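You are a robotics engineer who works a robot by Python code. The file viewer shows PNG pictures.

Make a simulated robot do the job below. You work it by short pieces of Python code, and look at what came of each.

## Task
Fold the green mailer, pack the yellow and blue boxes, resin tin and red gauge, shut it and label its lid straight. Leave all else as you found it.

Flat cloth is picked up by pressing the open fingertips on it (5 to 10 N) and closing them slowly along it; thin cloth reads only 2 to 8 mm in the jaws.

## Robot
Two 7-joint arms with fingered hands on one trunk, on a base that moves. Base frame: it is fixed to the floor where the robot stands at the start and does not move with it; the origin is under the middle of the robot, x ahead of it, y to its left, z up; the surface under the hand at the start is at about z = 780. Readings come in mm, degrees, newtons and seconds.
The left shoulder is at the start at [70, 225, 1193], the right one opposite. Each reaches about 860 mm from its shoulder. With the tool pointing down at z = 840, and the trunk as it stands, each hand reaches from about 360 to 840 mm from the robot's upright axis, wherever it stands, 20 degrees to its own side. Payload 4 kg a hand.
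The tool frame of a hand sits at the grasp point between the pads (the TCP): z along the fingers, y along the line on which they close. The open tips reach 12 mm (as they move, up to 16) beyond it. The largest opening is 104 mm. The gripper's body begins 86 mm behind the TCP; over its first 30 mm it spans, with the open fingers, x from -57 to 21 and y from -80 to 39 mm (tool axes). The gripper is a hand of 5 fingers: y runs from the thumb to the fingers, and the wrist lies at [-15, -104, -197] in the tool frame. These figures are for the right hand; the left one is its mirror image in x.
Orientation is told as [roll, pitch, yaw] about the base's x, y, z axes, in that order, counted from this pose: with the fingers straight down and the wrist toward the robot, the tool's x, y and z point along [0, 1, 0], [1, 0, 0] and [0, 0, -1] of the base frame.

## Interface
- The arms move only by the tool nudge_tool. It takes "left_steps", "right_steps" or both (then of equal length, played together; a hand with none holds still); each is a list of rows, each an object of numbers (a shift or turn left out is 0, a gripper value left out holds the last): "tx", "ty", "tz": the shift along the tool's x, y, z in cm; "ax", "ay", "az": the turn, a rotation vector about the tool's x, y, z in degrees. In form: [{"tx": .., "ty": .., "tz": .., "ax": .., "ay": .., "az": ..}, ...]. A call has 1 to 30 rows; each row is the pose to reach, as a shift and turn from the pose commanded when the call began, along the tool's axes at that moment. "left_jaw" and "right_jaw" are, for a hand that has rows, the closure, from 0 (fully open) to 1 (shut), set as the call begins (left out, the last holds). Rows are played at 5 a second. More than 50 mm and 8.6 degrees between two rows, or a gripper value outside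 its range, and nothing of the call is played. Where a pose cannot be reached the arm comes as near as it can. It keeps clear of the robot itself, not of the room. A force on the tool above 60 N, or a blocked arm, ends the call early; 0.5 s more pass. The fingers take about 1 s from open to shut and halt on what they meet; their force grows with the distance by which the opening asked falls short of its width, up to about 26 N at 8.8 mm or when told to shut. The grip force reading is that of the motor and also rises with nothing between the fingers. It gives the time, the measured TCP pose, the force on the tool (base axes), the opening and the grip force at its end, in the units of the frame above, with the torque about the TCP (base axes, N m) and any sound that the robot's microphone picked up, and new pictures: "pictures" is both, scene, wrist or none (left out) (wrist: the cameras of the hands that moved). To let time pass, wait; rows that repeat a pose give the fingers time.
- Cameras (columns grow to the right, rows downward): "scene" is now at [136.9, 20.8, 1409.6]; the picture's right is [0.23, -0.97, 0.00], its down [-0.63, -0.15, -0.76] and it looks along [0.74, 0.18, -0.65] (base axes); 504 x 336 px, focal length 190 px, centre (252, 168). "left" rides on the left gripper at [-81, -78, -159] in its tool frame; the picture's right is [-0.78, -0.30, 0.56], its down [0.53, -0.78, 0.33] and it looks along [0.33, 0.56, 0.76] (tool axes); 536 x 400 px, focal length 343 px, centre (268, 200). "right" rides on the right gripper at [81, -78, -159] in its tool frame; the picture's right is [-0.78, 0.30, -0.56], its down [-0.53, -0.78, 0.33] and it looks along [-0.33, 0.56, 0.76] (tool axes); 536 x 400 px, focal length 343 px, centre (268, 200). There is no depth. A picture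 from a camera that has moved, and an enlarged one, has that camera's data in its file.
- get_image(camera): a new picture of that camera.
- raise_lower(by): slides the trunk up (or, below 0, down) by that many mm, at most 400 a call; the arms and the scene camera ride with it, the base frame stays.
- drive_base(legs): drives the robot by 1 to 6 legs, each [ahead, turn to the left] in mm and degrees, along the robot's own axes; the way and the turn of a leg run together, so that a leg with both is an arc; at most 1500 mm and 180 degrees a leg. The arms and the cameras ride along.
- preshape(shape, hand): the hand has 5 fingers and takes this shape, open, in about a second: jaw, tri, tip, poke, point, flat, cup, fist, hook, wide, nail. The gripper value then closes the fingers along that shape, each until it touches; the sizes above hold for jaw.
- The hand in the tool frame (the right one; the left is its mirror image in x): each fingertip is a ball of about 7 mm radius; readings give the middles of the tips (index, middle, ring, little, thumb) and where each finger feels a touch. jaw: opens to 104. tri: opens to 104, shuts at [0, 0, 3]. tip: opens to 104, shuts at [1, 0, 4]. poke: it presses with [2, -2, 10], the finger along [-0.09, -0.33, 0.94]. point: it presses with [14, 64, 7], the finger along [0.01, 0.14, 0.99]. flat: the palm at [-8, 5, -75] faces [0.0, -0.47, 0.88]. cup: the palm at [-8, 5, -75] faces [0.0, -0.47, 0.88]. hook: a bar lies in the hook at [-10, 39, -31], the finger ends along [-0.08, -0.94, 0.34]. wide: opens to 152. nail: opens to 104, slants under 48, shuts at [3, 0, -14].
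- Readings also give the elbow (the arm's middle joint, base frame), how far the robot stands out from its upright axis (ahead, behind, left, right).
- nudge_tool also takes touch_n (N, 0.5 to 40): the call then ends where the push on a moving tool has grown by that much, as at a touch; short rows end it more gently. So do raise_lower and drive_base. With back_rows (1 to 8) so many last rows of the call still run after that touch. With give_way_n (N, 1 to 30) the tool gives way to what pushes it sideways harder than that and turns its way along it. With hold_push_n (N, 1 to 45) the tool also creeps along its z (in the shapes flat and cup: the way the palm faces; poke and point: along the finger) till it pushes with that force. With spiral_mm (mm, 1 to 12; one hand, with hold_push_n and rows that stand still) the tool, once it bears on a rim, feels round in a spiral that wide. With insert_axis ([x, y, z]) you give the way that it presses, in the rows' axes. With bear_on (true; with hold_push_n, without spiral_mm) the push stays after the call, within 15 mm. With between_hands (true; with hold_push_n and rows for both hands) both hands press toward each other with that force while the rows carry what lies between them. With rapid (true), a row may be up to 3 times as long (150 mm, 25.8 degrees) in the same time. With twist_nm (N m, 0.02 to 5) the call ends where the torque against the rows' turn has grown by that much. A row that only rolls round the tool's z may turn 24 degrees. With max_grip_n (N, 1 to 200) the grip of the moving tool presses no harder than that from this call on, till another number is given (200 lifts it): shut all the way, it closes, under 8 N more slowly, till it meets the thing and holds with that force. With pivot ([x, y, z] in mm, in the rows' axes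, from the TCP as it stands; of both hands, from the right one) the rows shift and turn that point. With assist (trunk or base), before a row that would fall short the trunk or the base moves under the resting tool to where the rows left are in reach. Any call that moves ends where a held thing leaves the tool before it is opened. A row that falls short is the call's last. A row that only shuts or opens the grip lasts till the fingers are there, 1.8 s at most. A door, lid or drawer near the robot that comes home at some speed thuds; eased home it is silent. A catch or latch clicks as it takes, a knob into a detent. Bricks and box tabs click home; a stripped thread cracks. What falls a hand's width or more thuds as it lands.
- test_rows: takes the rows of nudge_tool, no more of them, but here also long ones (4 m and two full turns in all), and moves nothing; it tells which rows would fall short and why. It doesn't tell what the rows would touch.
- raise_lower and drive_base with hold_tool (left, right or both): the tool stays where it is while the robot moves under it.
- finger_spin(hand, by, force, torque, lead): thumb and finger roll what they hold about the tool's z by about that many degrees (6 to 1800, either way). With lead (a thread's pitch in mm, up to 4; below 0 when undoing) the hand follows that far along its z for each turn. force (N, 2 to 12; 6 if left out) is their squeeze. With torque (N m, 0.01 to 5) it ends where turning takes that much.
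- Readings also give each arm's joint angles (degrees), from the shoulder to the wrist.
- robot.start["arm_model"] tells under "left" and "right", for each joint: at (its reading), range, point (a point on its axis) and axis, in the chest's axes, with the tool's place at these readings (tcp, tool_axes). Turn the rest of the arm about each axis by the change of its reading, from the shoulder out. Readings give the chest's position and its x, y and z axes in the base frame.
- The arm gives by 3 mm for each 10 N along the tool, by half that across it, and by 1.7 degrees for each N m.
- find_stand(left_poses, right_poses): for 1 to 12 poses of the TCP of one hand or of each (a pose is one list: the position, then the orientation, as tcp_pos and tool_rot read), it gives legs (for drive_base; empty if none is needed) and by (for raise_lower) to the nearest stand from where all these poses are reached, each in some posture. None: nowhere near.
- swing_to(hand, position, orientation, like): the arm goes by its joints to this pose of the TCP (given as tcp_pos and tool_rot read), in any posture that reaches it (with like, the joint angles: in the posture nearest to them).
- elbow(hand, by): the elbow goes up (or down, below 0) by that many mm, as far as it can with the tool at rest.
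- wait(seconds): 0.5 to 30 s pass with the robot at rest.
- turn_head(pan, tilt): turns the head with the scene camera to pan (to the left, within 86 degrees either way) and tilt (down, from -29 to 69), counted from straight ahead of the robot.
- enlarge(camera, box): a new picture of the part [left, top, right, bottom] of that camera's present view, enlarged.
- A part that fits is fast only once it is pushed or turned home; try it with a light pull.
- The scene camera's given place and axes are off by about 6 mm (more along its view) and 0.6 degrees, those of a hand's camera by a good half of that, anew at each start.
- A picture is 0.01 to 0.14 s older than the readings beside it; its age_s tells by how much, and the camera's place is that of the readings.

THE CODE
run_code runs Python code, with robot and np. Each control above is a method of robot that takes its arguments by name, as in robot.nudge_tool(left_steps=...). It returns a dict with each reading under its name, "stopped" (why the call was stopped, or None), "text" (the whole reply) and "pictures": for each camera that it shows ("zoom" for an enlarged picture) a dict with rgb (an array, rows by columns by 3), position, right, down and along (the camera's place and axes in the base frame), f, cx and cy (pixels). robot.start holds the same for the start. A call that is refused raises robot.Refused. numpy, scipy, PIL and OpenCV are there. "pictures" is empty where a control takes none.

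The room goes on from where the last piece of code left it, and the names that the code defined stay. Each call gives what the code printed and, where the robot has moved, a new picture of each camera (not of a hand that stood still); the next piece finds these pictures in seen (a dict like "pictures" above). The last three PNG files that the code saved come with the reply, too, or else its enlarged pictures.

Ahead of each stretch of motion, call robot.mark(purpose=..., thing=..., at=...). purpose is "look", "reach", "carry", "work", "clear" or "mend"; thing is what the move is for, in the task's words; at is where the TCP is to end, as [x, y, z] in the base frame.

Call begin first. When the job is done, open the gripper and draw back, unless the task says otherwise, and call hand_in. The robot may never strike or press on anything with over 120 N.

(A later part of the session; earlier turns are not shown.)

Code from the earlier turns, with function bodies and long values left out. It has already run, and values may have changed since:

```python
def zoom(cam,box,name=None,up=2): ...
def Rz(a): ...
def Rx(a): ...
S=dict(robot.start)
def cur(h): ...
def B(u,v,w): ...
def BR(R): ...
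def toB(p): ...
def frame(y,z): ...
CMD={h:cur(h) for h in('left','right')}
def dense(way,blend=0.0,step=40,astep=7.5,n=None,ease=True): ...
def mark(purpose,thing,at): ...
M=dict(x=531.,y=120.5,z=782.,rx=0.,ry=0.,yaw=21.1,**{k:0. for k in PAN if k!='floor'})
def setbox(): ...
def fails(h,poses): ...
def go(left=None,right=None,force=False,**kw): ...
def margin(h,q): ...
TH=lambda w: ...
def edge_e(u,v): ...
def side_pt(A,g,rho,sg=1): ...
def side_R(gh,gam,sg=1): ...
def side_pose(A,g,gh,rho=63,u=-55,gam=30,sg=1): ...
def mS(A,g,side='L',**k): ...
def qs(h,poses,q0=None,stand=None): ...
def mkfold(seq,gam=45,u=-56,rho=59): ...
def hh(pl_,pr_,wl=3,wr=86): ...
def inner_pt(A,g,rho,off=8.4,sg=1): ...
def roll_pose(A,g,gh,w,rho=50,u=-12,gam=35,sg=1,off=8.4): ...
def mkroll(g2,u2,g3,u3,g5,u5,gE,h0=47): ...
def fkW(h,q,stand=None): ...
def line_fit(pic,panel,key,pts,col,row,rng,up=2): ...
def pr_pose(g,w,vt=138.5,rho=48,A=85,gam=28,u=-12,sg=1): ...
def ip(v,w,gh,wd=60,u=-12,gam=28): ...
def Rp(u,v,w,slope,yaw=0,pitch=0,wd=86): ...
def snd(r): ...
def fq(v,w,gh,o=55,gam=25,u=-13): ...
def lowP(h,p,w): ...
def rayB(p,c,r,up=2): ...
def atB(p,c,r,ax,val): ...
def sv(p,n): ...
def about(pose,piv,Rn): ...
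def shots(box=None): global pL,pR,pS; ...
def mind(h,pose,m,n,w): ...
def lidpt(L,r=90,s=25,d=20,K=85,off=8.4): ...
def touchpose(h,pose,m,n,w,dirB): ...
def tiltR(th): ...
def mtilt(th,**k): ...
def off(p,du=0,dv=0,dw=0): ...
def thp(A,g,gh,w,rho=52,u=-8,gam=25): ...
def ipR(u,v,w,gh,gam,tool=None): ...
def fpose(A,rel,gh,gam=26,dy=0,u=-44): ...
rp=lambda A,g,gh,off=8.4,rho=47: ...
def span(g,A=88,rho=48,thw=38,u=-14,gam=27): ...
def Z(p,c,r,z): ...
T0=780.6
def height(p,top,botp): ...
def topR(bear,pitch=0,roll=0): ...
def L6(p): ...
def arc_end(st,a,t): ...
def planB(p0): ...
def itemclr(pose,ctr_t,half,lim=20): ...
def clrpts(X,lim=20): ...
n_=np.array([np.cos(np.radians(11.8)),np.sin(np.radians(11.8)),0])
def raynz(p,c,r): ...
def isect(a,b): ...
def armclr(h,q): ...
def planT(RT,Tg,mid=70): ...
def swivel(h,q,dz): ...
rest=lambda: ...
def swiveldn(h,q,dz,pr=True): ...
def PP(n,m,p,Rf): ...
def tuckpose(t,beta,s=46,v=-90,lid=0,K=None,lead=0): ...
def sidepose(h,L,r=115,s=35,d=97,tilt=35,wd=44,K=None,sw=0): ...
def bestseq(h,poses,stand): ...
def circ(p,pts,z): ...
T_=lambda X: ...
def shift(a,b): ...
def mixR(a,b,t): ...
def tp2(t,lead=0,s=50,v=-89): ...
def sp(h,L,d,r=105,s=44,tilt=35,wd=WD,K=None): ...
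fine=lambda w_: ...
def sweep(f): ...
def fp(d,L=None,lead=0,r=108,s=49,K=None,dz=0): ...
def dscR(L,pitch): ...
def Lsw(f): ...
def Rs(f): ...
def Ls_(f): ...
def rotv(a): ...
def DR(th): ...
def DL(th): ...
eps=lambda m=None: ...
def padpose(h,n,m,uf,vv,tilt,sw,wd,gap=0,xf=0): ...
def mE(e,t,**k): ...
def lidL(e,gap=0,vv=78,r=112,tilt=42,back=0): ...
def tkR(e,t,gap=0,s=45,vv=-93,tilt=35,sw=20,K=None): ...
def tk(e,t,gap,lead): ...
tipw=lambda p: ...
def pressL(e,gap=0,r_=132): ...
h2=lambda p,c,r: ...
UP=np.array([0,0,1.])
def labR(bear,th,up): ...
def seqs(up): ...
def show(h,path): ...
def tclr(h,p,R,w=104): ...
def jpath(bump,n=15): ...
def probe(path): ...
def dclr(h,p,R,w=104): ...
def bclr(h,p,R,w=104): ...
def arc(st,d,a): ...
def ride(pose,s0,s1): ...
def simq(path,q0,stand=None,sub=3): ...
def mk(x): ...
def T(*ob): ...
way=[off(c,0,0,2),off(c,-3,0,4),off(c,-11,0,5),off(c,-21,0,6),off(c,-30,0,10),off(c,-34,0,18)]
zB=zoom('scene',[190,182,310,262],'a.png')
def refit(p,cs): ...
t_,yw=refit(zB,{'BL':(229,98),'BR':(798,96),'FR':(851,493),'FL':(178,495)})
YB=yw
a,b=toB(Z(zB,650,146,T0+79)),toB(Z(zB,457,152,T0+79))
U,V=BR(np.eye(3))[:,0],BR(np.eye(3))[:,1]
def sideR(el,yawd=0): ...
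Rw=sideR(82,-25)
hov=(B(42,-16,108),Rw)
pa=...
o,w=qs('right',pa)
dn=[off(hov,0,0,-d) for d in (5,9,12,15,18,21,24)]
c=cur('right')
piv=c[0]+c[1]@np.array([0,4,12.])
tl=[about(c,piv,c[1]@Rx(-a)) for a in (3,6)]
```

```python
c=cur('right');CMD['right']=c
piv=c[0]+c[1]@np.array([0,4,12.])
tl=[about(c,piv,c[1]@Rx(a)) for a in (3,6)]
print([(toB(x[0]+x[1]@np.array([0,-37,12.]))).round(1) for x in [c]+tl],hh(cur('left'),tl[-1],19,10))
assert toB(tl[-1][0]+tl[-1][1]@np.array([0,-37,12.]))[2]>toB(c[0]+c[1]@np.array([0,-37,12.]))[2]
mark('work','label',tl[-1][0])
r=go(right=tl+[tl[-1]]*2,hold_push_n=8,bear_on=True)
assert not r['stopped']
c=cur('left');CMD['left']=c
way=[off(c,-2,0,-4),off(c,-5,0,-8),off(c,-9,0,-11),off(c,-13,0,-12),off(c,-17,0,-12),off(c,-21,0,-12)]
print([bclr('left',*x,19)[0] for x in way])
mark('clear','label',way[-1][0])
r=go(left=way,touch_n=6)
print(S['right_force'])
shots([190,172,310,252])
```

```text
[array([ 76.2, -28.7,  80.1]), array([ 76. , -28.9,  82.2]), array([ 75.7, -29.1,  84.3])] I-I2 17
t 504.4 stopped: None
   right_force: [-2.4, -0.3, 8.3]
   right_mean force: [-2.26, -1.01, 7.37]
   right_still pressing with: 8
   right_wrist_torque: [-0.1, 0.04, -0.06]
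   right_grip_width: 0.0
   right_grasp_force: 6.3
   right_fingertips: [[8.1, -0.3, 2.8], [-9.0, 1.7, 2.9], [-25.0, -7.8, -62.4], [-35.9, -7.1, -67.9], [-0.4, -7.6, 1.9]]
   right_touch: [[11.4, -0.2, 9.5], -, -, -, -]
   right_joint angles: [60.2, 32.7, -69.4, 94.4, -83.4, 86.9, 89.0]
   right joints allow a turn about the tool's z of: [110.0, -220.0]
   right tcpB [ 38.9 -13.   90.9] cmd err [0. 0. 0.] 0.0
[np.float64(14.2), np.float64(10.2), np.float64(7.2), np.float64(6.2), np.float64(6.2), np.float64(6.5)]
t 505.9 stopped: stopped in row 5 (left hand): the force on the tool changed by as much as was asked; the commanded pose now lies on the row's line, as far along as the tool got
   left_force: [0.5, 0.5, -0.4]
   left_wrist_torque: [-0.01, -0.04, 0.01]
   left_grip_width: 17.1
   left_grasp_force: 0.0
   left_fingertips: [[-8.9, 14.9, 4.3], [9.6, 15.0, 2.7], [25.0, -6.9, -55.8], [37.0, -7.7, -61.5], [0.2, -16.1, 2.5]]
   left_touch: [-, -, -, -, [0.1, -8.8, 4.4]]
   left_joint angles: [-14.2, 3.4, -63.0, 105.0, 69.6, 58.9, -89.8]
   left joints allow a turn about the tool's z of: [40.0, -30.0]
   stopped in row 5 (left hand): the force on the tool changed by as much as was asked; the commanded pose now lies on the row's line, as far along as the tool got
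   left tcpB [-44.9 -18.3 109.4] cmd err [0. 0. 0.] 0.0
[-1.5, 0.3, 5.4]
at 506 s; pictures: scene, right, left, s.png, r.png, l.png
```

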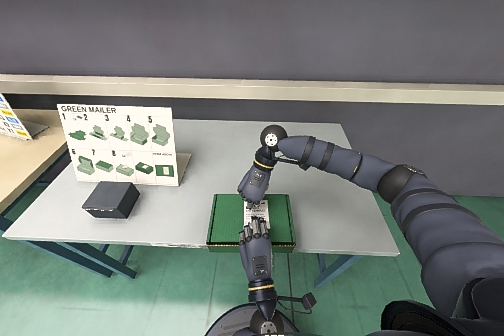

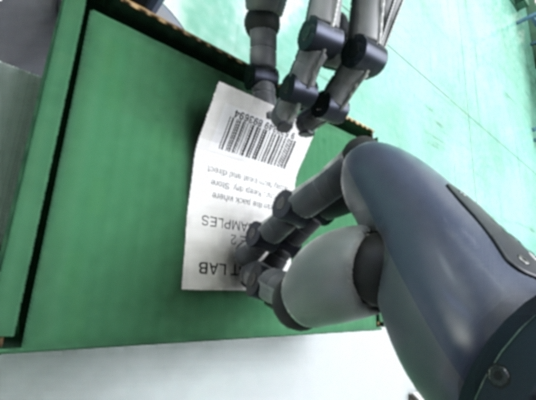

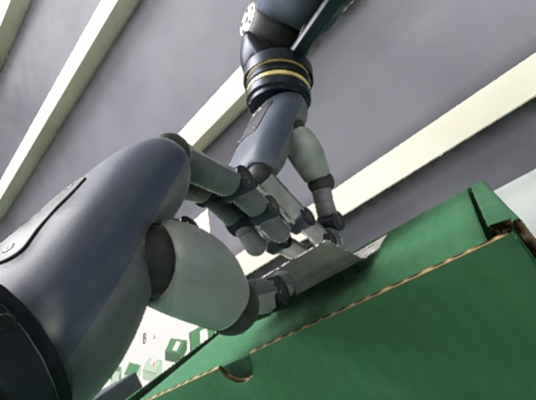

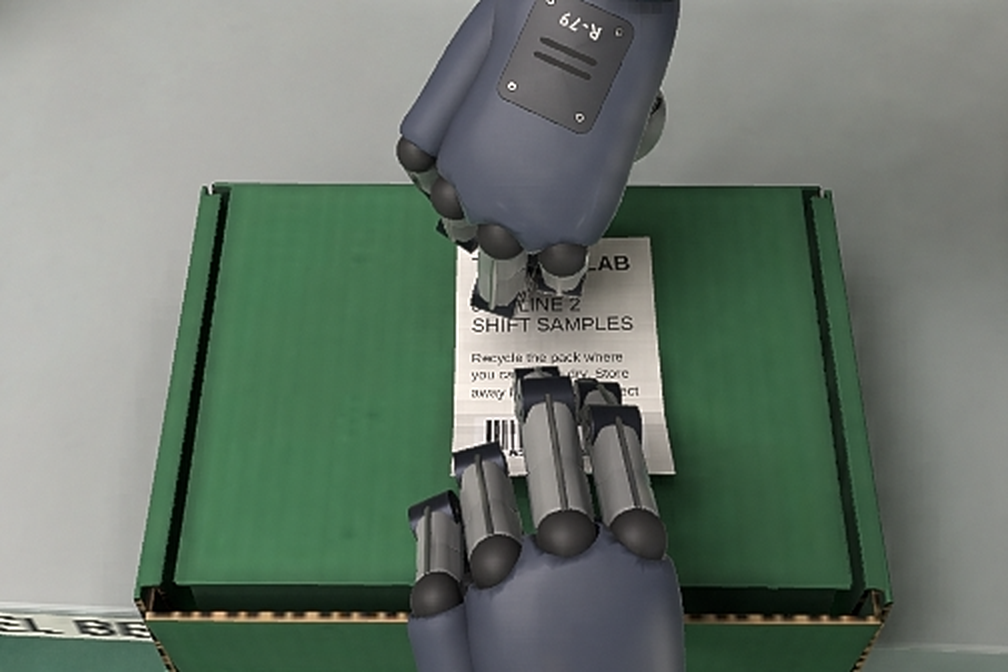

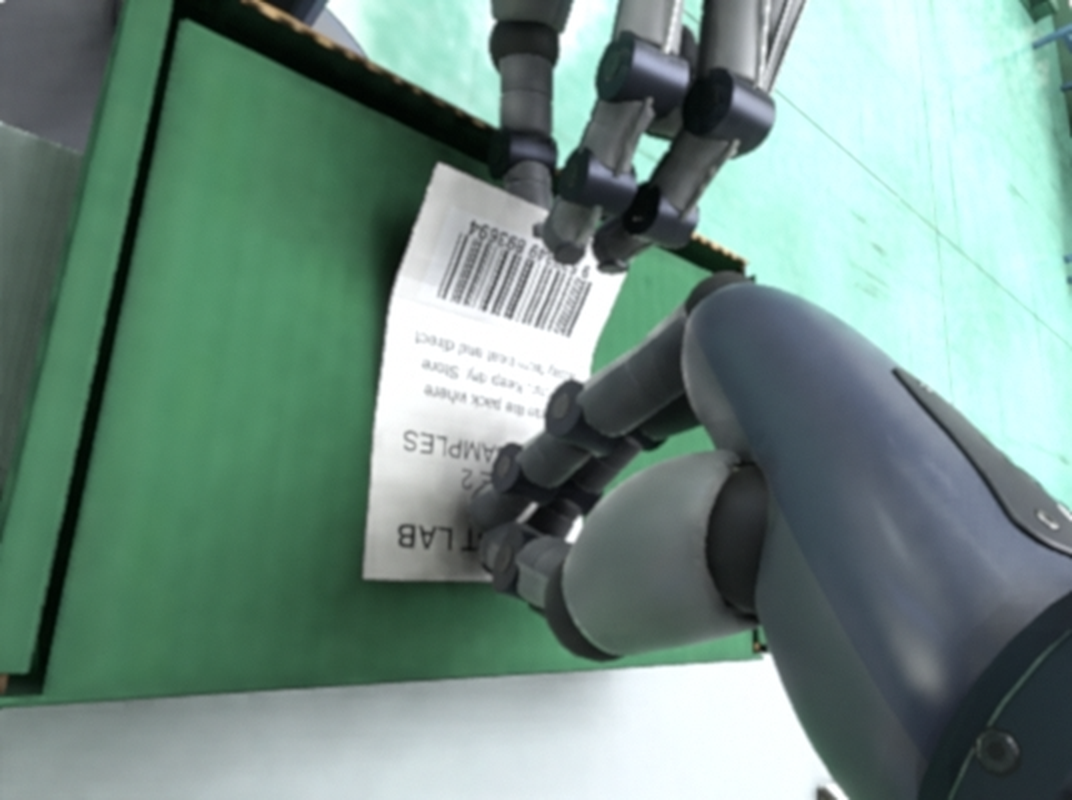

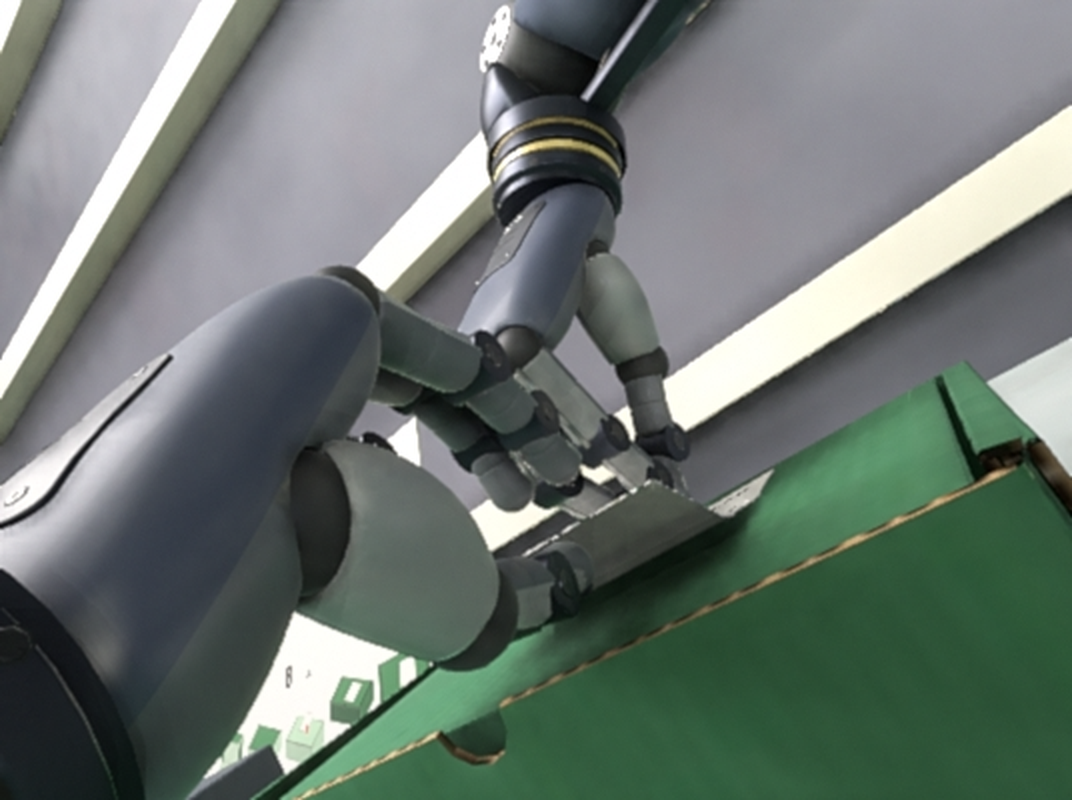

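```python
zR=zoom('right',[225,70,325,145],'a.png')
zL=zoom('left',[245,230,375,327],'b.png')
print(r['text'])
```

```text
t: 505.9
left_tcp_pos: [433.0, 88.1, 890.0]
left_tool_rot: [0.0, -63.7, 22.7]
left_force: [0.5, 0.5, -0.4]
left_wrist_torque: [-0.01, -0.04, 0.01]
left_grip_width: 17.1
left_grasp_force: 0.0
left_shape: tri
left_fingertips: [[-8.9, 14.9, 4.3], [9.6, 15.0, 2.7], [25.0, -6.9, -55.8], [37.0, -7.7, -61.5], [0.2, -16.1, 2.5]]
left_touch: [-, -, -, -, [0.1, -8.8, 4.4]]
left_joint angles: [-14.2, 3.4, -63.0, 105.0, 69.6, 58.9, -89.8]
left_elbow: [-25.6, 206.9, 872.0]
right_tcp_pos: [512.9, 114.7, 871.5]
right_tool_rot: [-8.1, 5.8, 169.3]
right_force: [-1.5, 0.3, 5.4]
right_still pressing with: 8
right_wrist_torque: [-0.07, 0.04, -0.01]
right_grip_width: 0.0
right_grasp_force: 6.5
right_shape: tri
right_fingertips: [[8.1, -0.3, 2.8], [-9.0, 1.7, 2.9], [-24.2, -3.1, -65.8], [-37.2, -5.0, -71.5], [-0.4, -7.6, 1.9]]
right_touch: [[11.5, -1.1, 7.5], -, -, -, -]
right_joint angles: [60.2, 32.8, -69.4, 94.4, -83.4, 86.9, 89.0]
right_elbow: [527.0, -213.4, 1059.4]
left joints allow a turn about the tool's z of: [40.0, -30.0]
trunk travel left (down, up): [-691.0, 249.0]
robot x, y, heading: [71.8, 0.9, 25.0]
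stands out: [572.0, 270.0, 308.0, 464.0]
chest position: [69.5, 0.4, 1197.4]
chest axes: [[0.9075, 0.4201, 0.0005], [-0.4201, 0.9075, 0.0], [-0.0005, -0.0002, 1.0]]
head pan, tilt: [-10.0, 48.1]
stopped in row 5 (left hand): the force on the tool changed by as much as was asked; the commanded pose now lies on the row's line, as far along as the tool got
at 506 s; pictures: a.png, b.png
```

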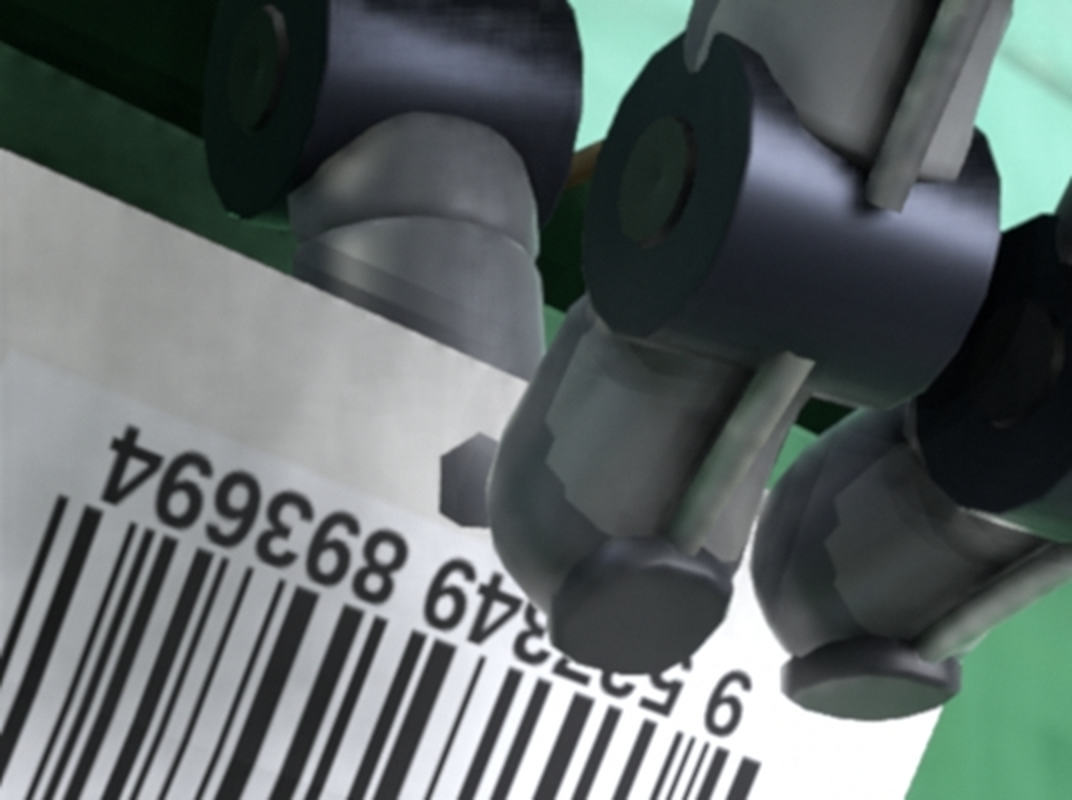

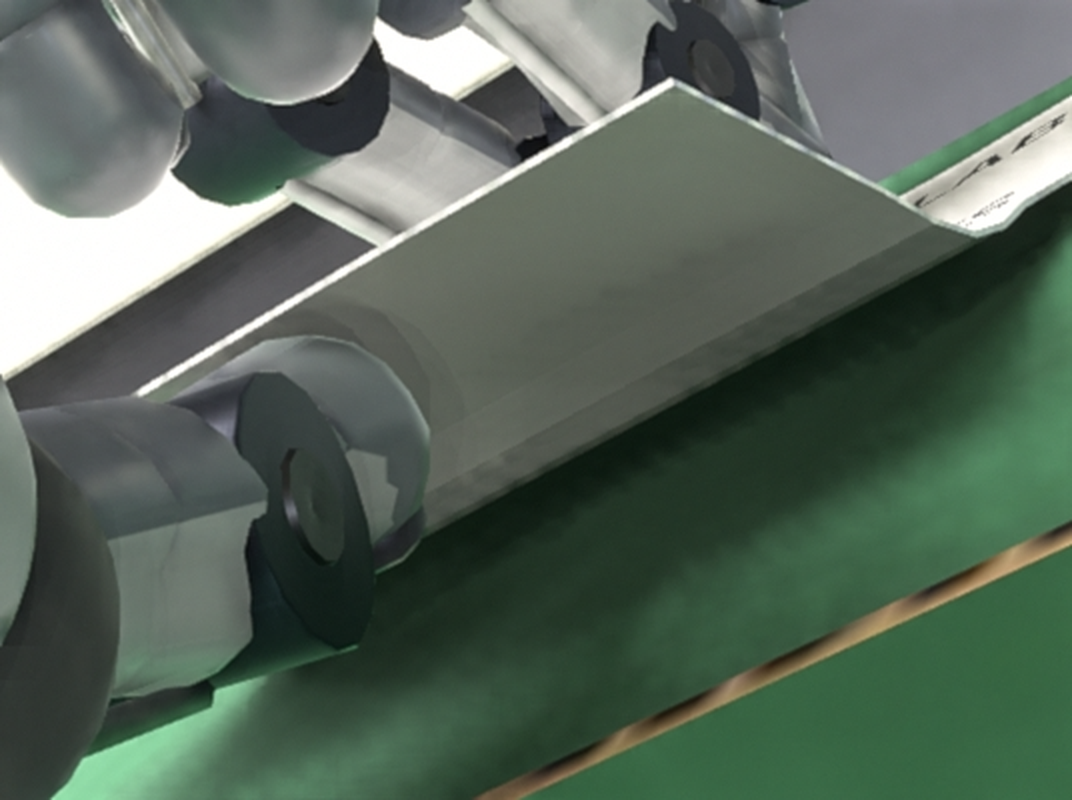

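```python
c=cur('right');CMD['right']=c
mark('work','label',c[0])
r=go(right=[c]*3,hold_push_n=15,bear_on=True)
assert not r['stopped']
c=cur('left');CMD['left']=c
way=[off(c,-d,0,-min(d,8)*0.25) for d in (4,8,12,16,20,24,28)]
print([bclr('left',*x,17)[0] for x in way])
mark('clear','label',way[-1][0])
r=go(left=way,touch_n=12)
print(S['right_force'])
shots([190,172,310,252])
```

```text
t 506.7 stopped: None
   right_force: [-3.7, -1.6, 14.2]
   right_mean force: [-3.08, -0.95, 11.51]
   right_still pressing with: 15
   right_wrist_torque: [-0.17, 0.08, -0.04]
   right_grip_width: 0.0
   right_grasp_force: 5.9
   right_fingertips: [[8.0, -1.2, 2.7], [-9.0, 1.7, 2.9], [-24.2, -3.1, -65.8], [-37.2, -5.0, -71.5], [-0.4, -7.6, 1.9]]
   right_touch: [[11.0, -0.9, 9.0], -, -, -, -]
   right_joint angles: [60.2, 32.6, -69.4, 94.1, -83.4, 86.9, 88.9]
   right joints allow a turn about the tool's z of: [110.0, -220.0]
   right tcpB [ 38.7 -13.   90.5] cmd err [0. 0. 0.] 0.0
[np.float64(5.1), np.float64(4.1), np.float64(4.2), np.float64(5.1), np.float64(5.1), np.float64(5.9), np.float64(6.1)]
t 508.3 stopped: stopped in row 5 (left hand): the force on the tool changed by as much as was asked; the commanded pose now lies on the row's line, as far along as the tool got
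   left_force: [-0.8, 0.4, 0.2]
   left_wrist_torque: [-0.01, 0.01, 0.02]
   left_grip_width: 16.8
   left_grasp_force: 0.0
   left_fingertips: [[-8.9, 14.9, 4.3], [9.6, 15.0, 2.7], [25.0, -6.9, -55.8], [37.0, -7.7, -61.5], [-0.6, -15.1, 2.0]]
   left_joint angles: [-15.2, 4.1, -63.6, 105.1, 68.1, 59.8, -88.9]
   left joints allow a turn about the tool's z of: [40.0, -30.0]
   stopped in row 5 (left hand): the force on the tool changed by as much as was asked; the commanded pose now lies on the row's line, as far along as the tool got
   left tcpB [-56.2 -16.3 106.3] cmd err [0. 0. 0.] 0.0
[-2.9, -0.6, 11.0]
at 508 s; pictures: scene, left, s.png, r.png, l.png
```

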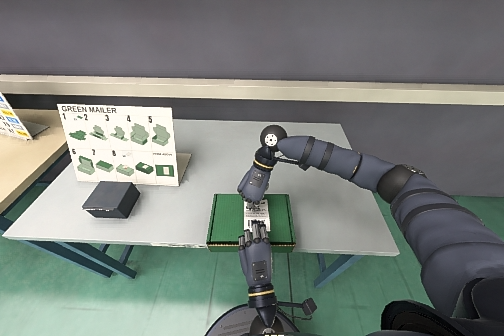

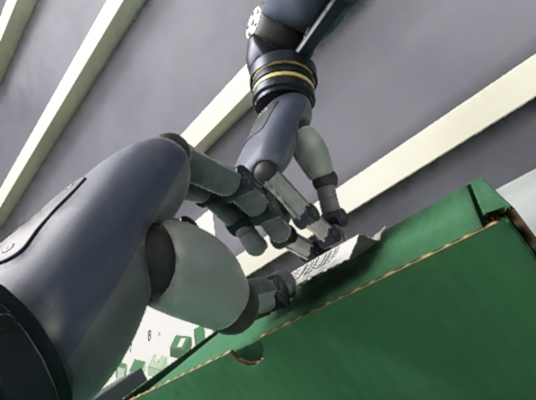

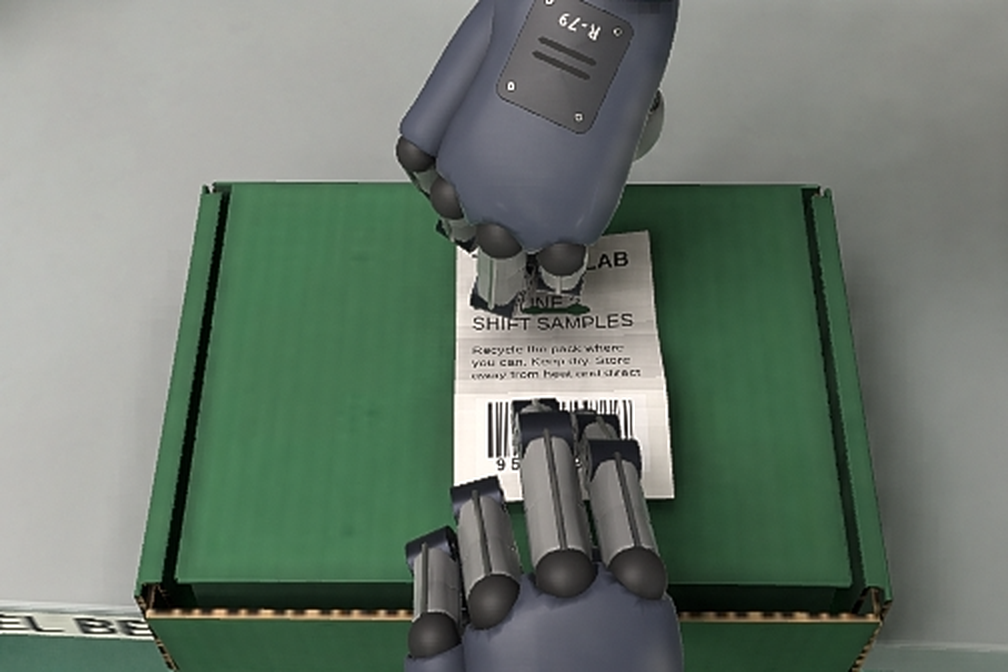

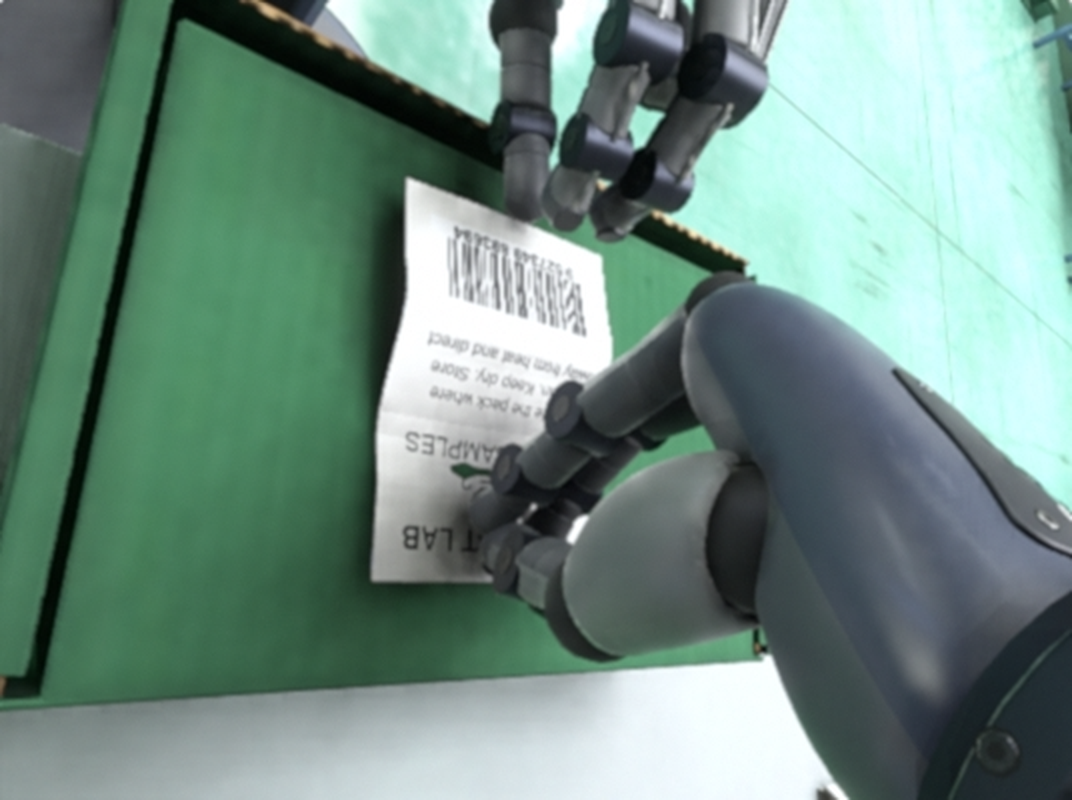

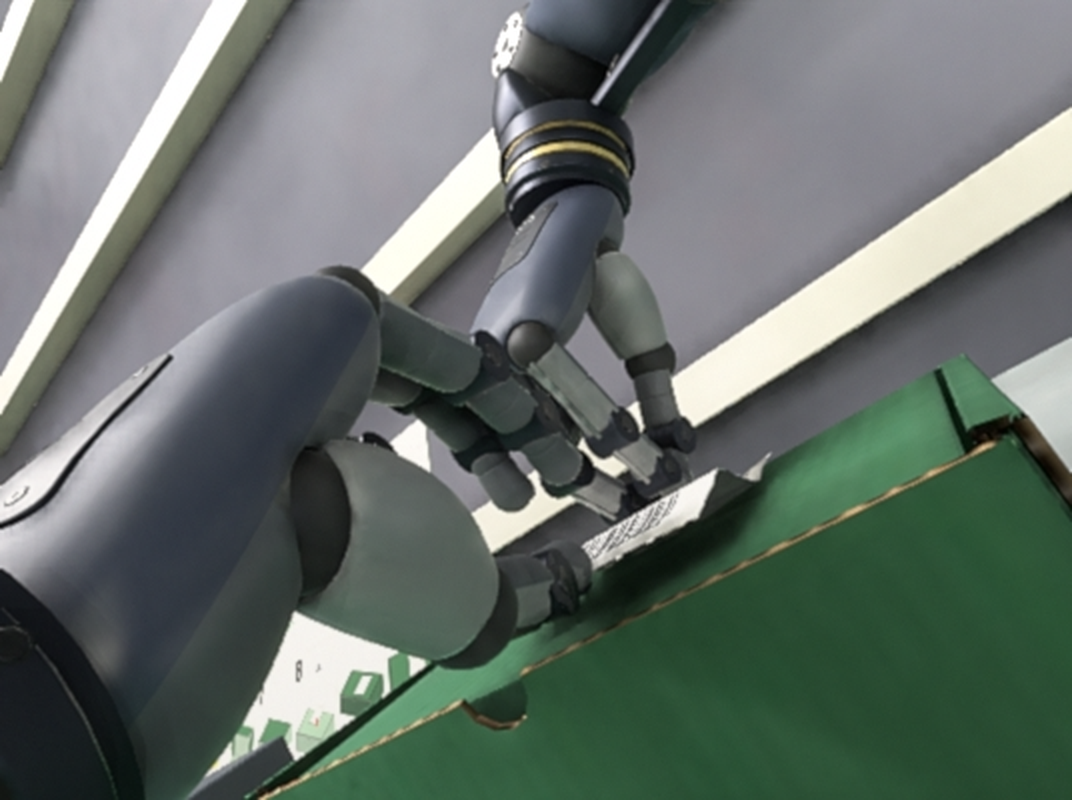

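```python
zR=zoom('right',[160,70,340,205],'a.png')
zL=zoom('left',[255,205,405,317],'b.png')
zS=zoom('scene',[226,192,289,234],'c.png')
```

```text
at 508 s; pictures: a.png, b.png, c.png
```

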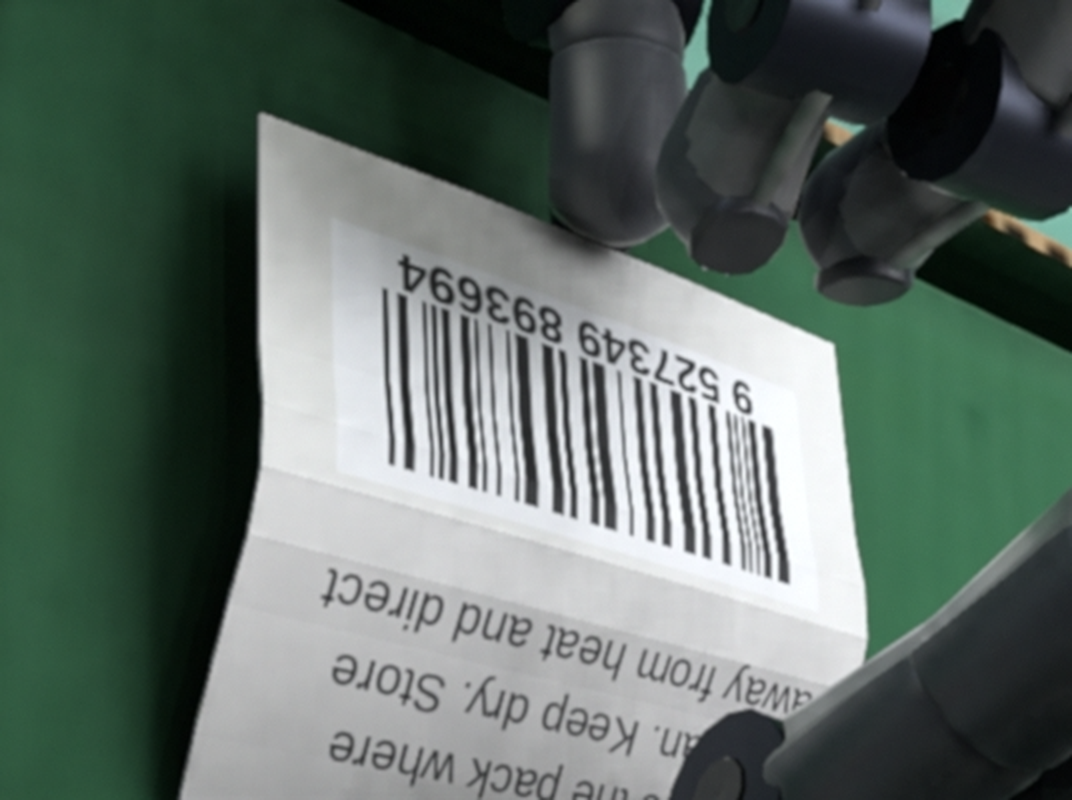

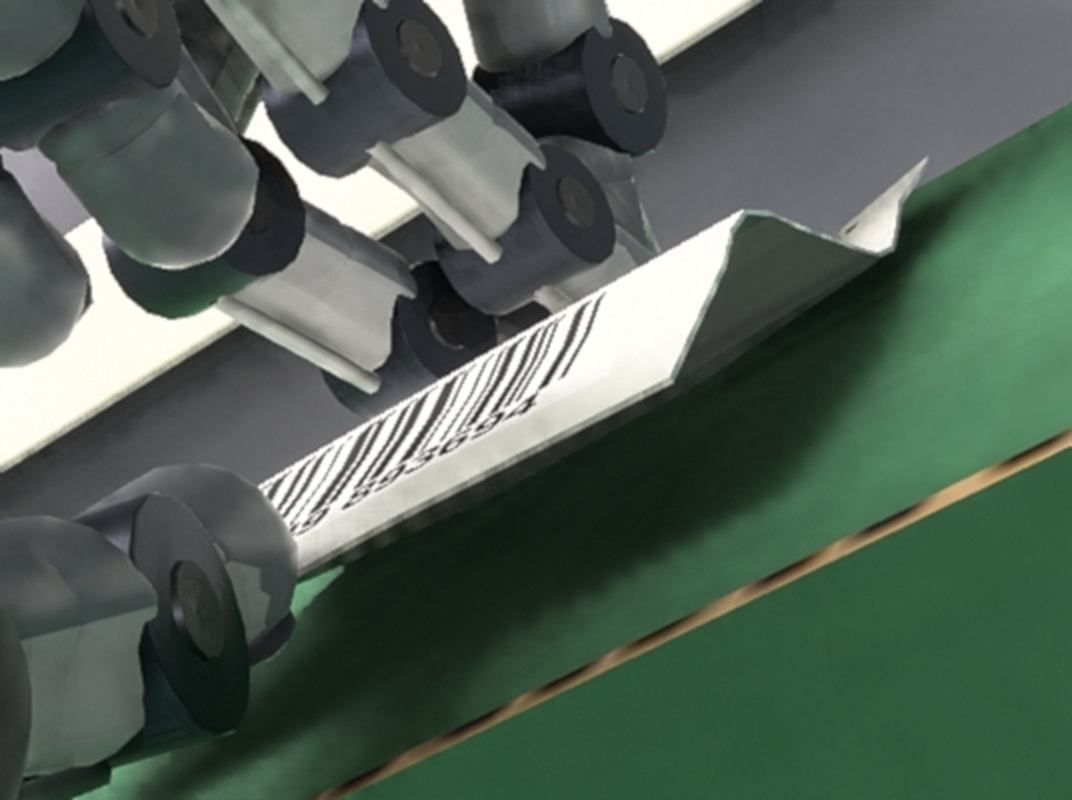

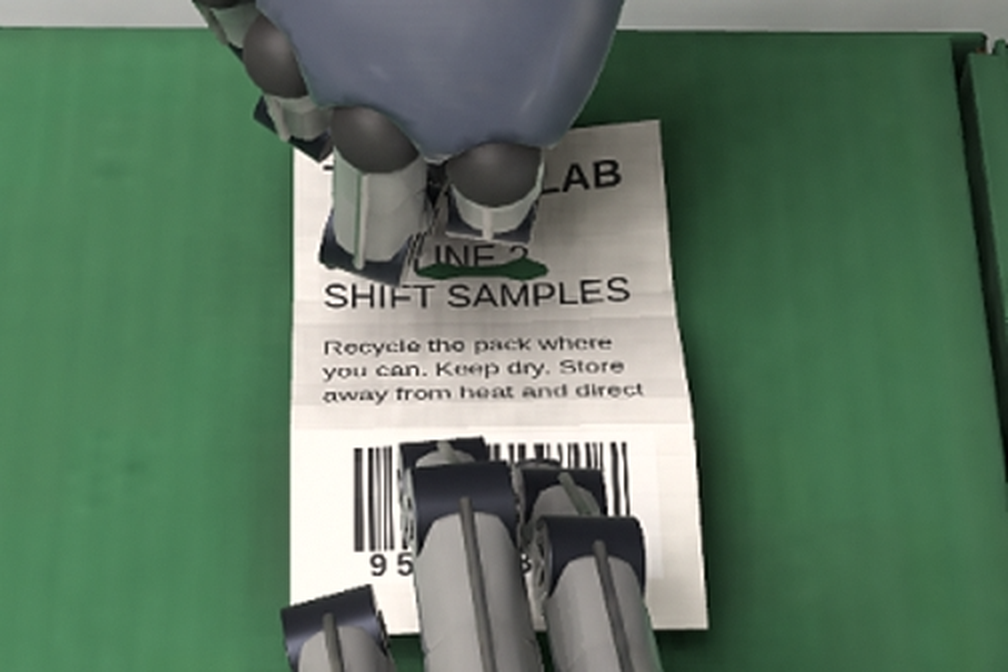

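```python
c=cur('left');CMD['left']=c
way=[off(c,-d,0,h) for d,h in ((4,0),(9,0),(14,0.5),(20,1),(27,2),(34,3))]
print([bclr('left',*x,17)[0] for x in way])
mark('clear','label',way[-1][0])
r=go(left=way,touch_n=8)
print(S['right_force'])
zR=zoom('right',[140,60,380,310],'a.png')
zL=zoom('left',[255,205,405,317],'b.png')
zS=zoom('scene',[226,192,289,234],'c.png')
```

```text
[np.float64(2.9), np.float64(3.4), np.float64(4.8), np.float64(5.6), np.float64(7.5), np.float64(10.1)]
t 510.7 stopped: None
   left_force: [0.1, -0.9, 0.4]
   left_wrist_torque: [-0.02, 0.02, 0.01]
   left_grip_width: 17.2
   left_grasp_force: 0.1
   left_fingertips: [[-8.9, 14.9, 4.3], [9.6, 15.0, 2.7], [25.0, -6.9, -55.8], [37.0, -7.7, -61.5], [-0.5, -15.8, 2.6]]
   left_joint angles: [-18.8, 5.8, -66.1, 107.0, 64.8, 62.1, -88.6]
   left joints allow a turn about the tool's z of: [80.0, -30.0]
   left tcpB [-88.7 -19.3 109.3] cmd err [ 1.5 -3.1  0. ] 0.1
[-3.7, 0.0, 13.0]
at 511 s; pictures: scene, left, a.png, b.png, c.png
```

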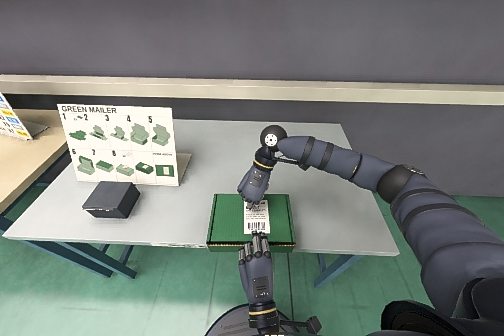

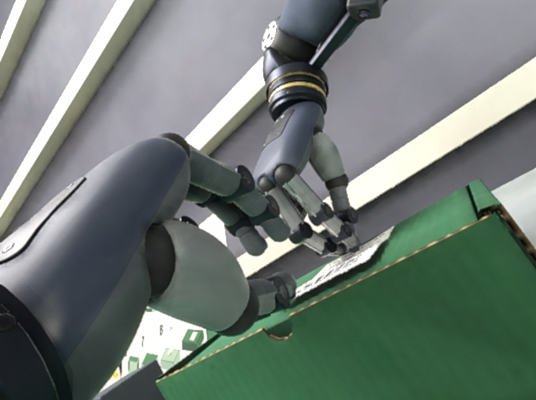

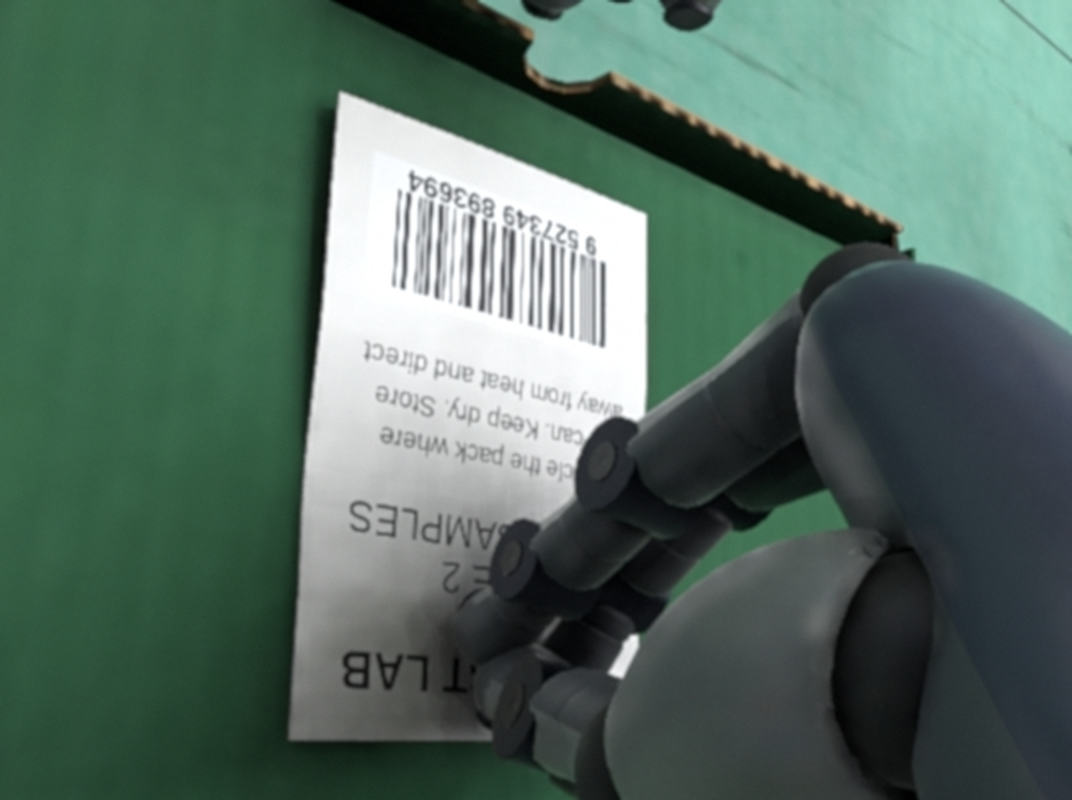

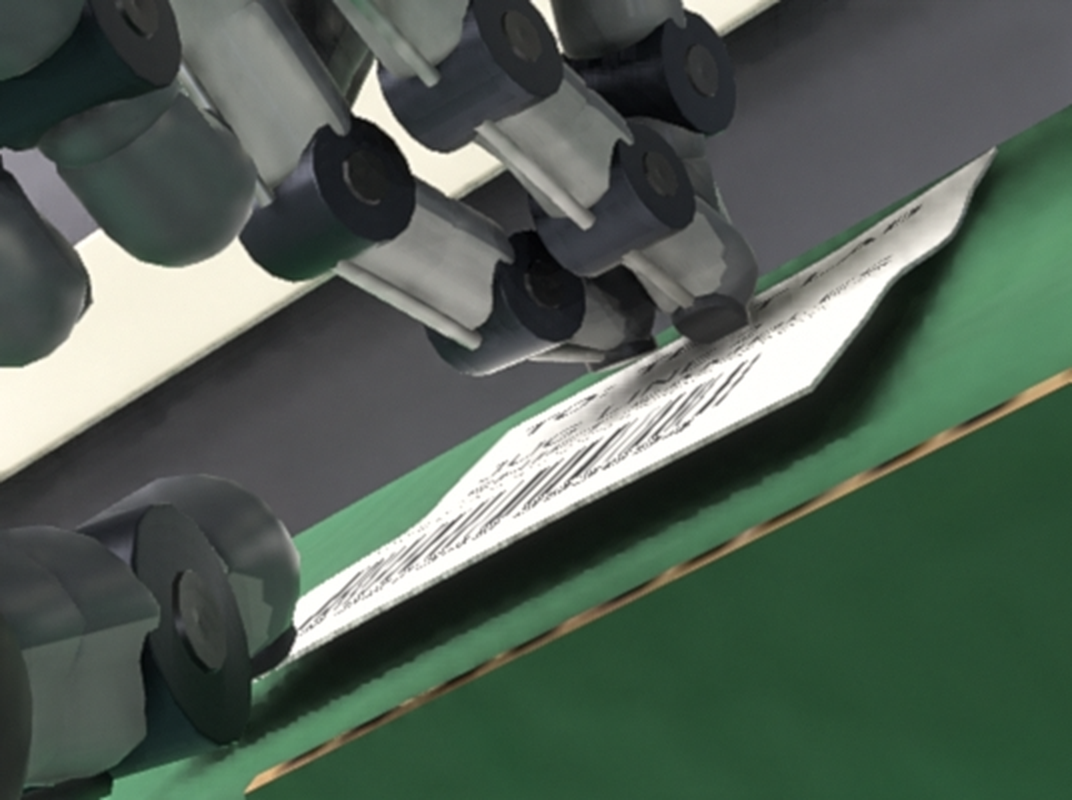

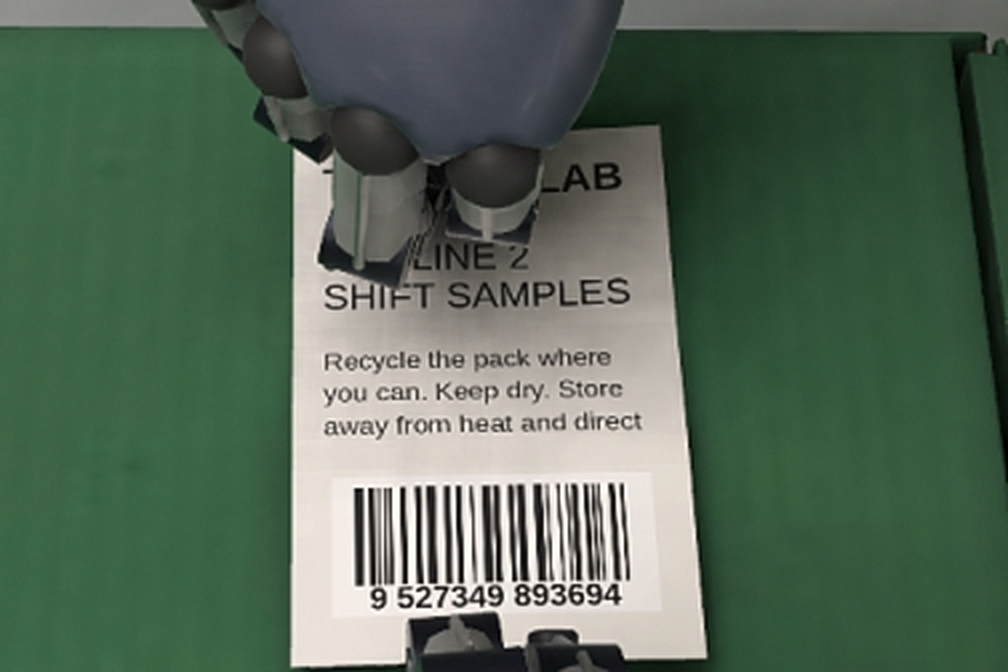

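```python
c=cur('left');CMD['left']=c
Rb=labR(YB+3,28,1)
stop=(B(-109,0,47),Rb)
pa=dense([c,(B(-114,-12,104),mixR(c[1],Rb,0.4)),(B(-116,-2,62),Rb),stop],blend=0.5,step=22,astep=5)
print([(toB(x[0]).round().tolist(),bclr('left',*x,17)[0],tclr('left',*x,17)[0]) for x in pa])
print(fails('left',pa),fails('left',pa+[off(stop,30),off(stop,70)]))
cR=cur('right');wp=[(B(u,-12.5,90.5-(39-u)*0.03),cR[1]) for u in np.arange(30,-47,-9.5)]
print(fails('right',wp),qs('right',wp)[0][-1],hh(stop,wp[-1],17,0))
```

```text
[([-99.0, -16.0, 107.0], np.float64(13.8), 94), ([-113.0, -11.0, 98.0], np.float64(24.0), 93), ([-115.0, -6.0, 77.0], np.float64(13.1), 78), ([-113.0, -1.0, 57.0], np.float64(7.9), 63), ([-109.0, 0.0, 47.0], np.float64(3.8), 54)]
None None
None [ 55.9  37.2 -71.2 112.2 -87.4  82.1 101.3] I1-I2 36
at 511 s; pictures: scene
```

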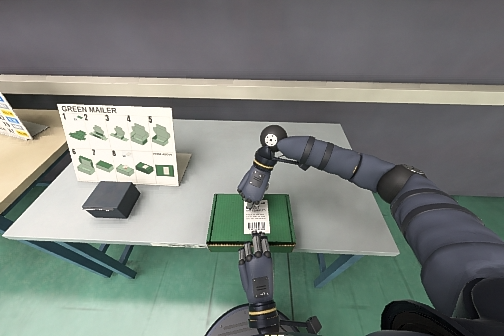

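```python
mark('reach','green mailer',stop[0])
r=go(left=pa)
cR=cur('right');CMD['right']=cR
wp=[(B(u,-12.5,90.8-(39-u)*0.03),cR[1]) for u in [35,29,21,12,3,-6,-15,-24,-33,-40,-44,-45]]
mark('work','label',wp[-1][0])
r=go(right=wp,hold_push_n=8)
print(S['left_force'])
zR=zoom('right',[130,120,390,380],'a.png')
zL=zoom('left',[130,40,470,295],'b.png')
zS=zoom('scene',[190,172,310,252],'c.png')
```

```text
t 512.2 stopped: None
   left_force: [-0.3, -1.1, 0.6]
   left_wrist_torque: [-0.02, 0.02, 0.01]
   left_grip_width: 17.2
   left_grasp_force: 0.1
   left_fingertips: [[-8.9, 14.9, 4.3], [9.6, 15.0, 2.7], [25.0, -6.9, -55.8], [37.0, -7.7, -61.5], [-0.5, -15.8, 2.6]]
   left_joint angles: [-17.8, 13.7, -66.8, 102.5, 65.2, 63.4, -77.6]
   left joints allow a turn about the tool's z of: [50.0, -60.0]
   left tcpB [-109.9    1.7   47.8] cmd err [-0.9  1.7  0.8] 0.0
t 514.8 stopped: None
   right_force: [3.2, 2.0, 10.5]
   right_wrist_torque: [-0.03, -0.11, 0.05]
   right_grip_width: 0.0
   right_grasp_force: 5.9
   right_fingertips: [[7.3, -3.2, 1.9], [-8.3, -0.1, 3.1], [-24.2, -3.1, -65.8], [-37.2, -5.0, -71.5], [-1.9, -10.5, 1.1]]
   right_touch: [[9.3, -4.2, 5.6], -, -, -, [-0.1, -8.9, 6.4]]
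   right_joint angles: [55.8, 37.0, -71.3, 111.9, -88.1, 81.9, 100.8]
   right joints allow a turn about the tool's z of: [100.0, -220.0]
   right tcpB [-40.8 -13.5  87.2] cmd err [0. 0. 0.] 0.0
[0.0, 0.4, 0.7]
at 515 s; pictures: scene, right, left, a.png, b.png, c.png
```

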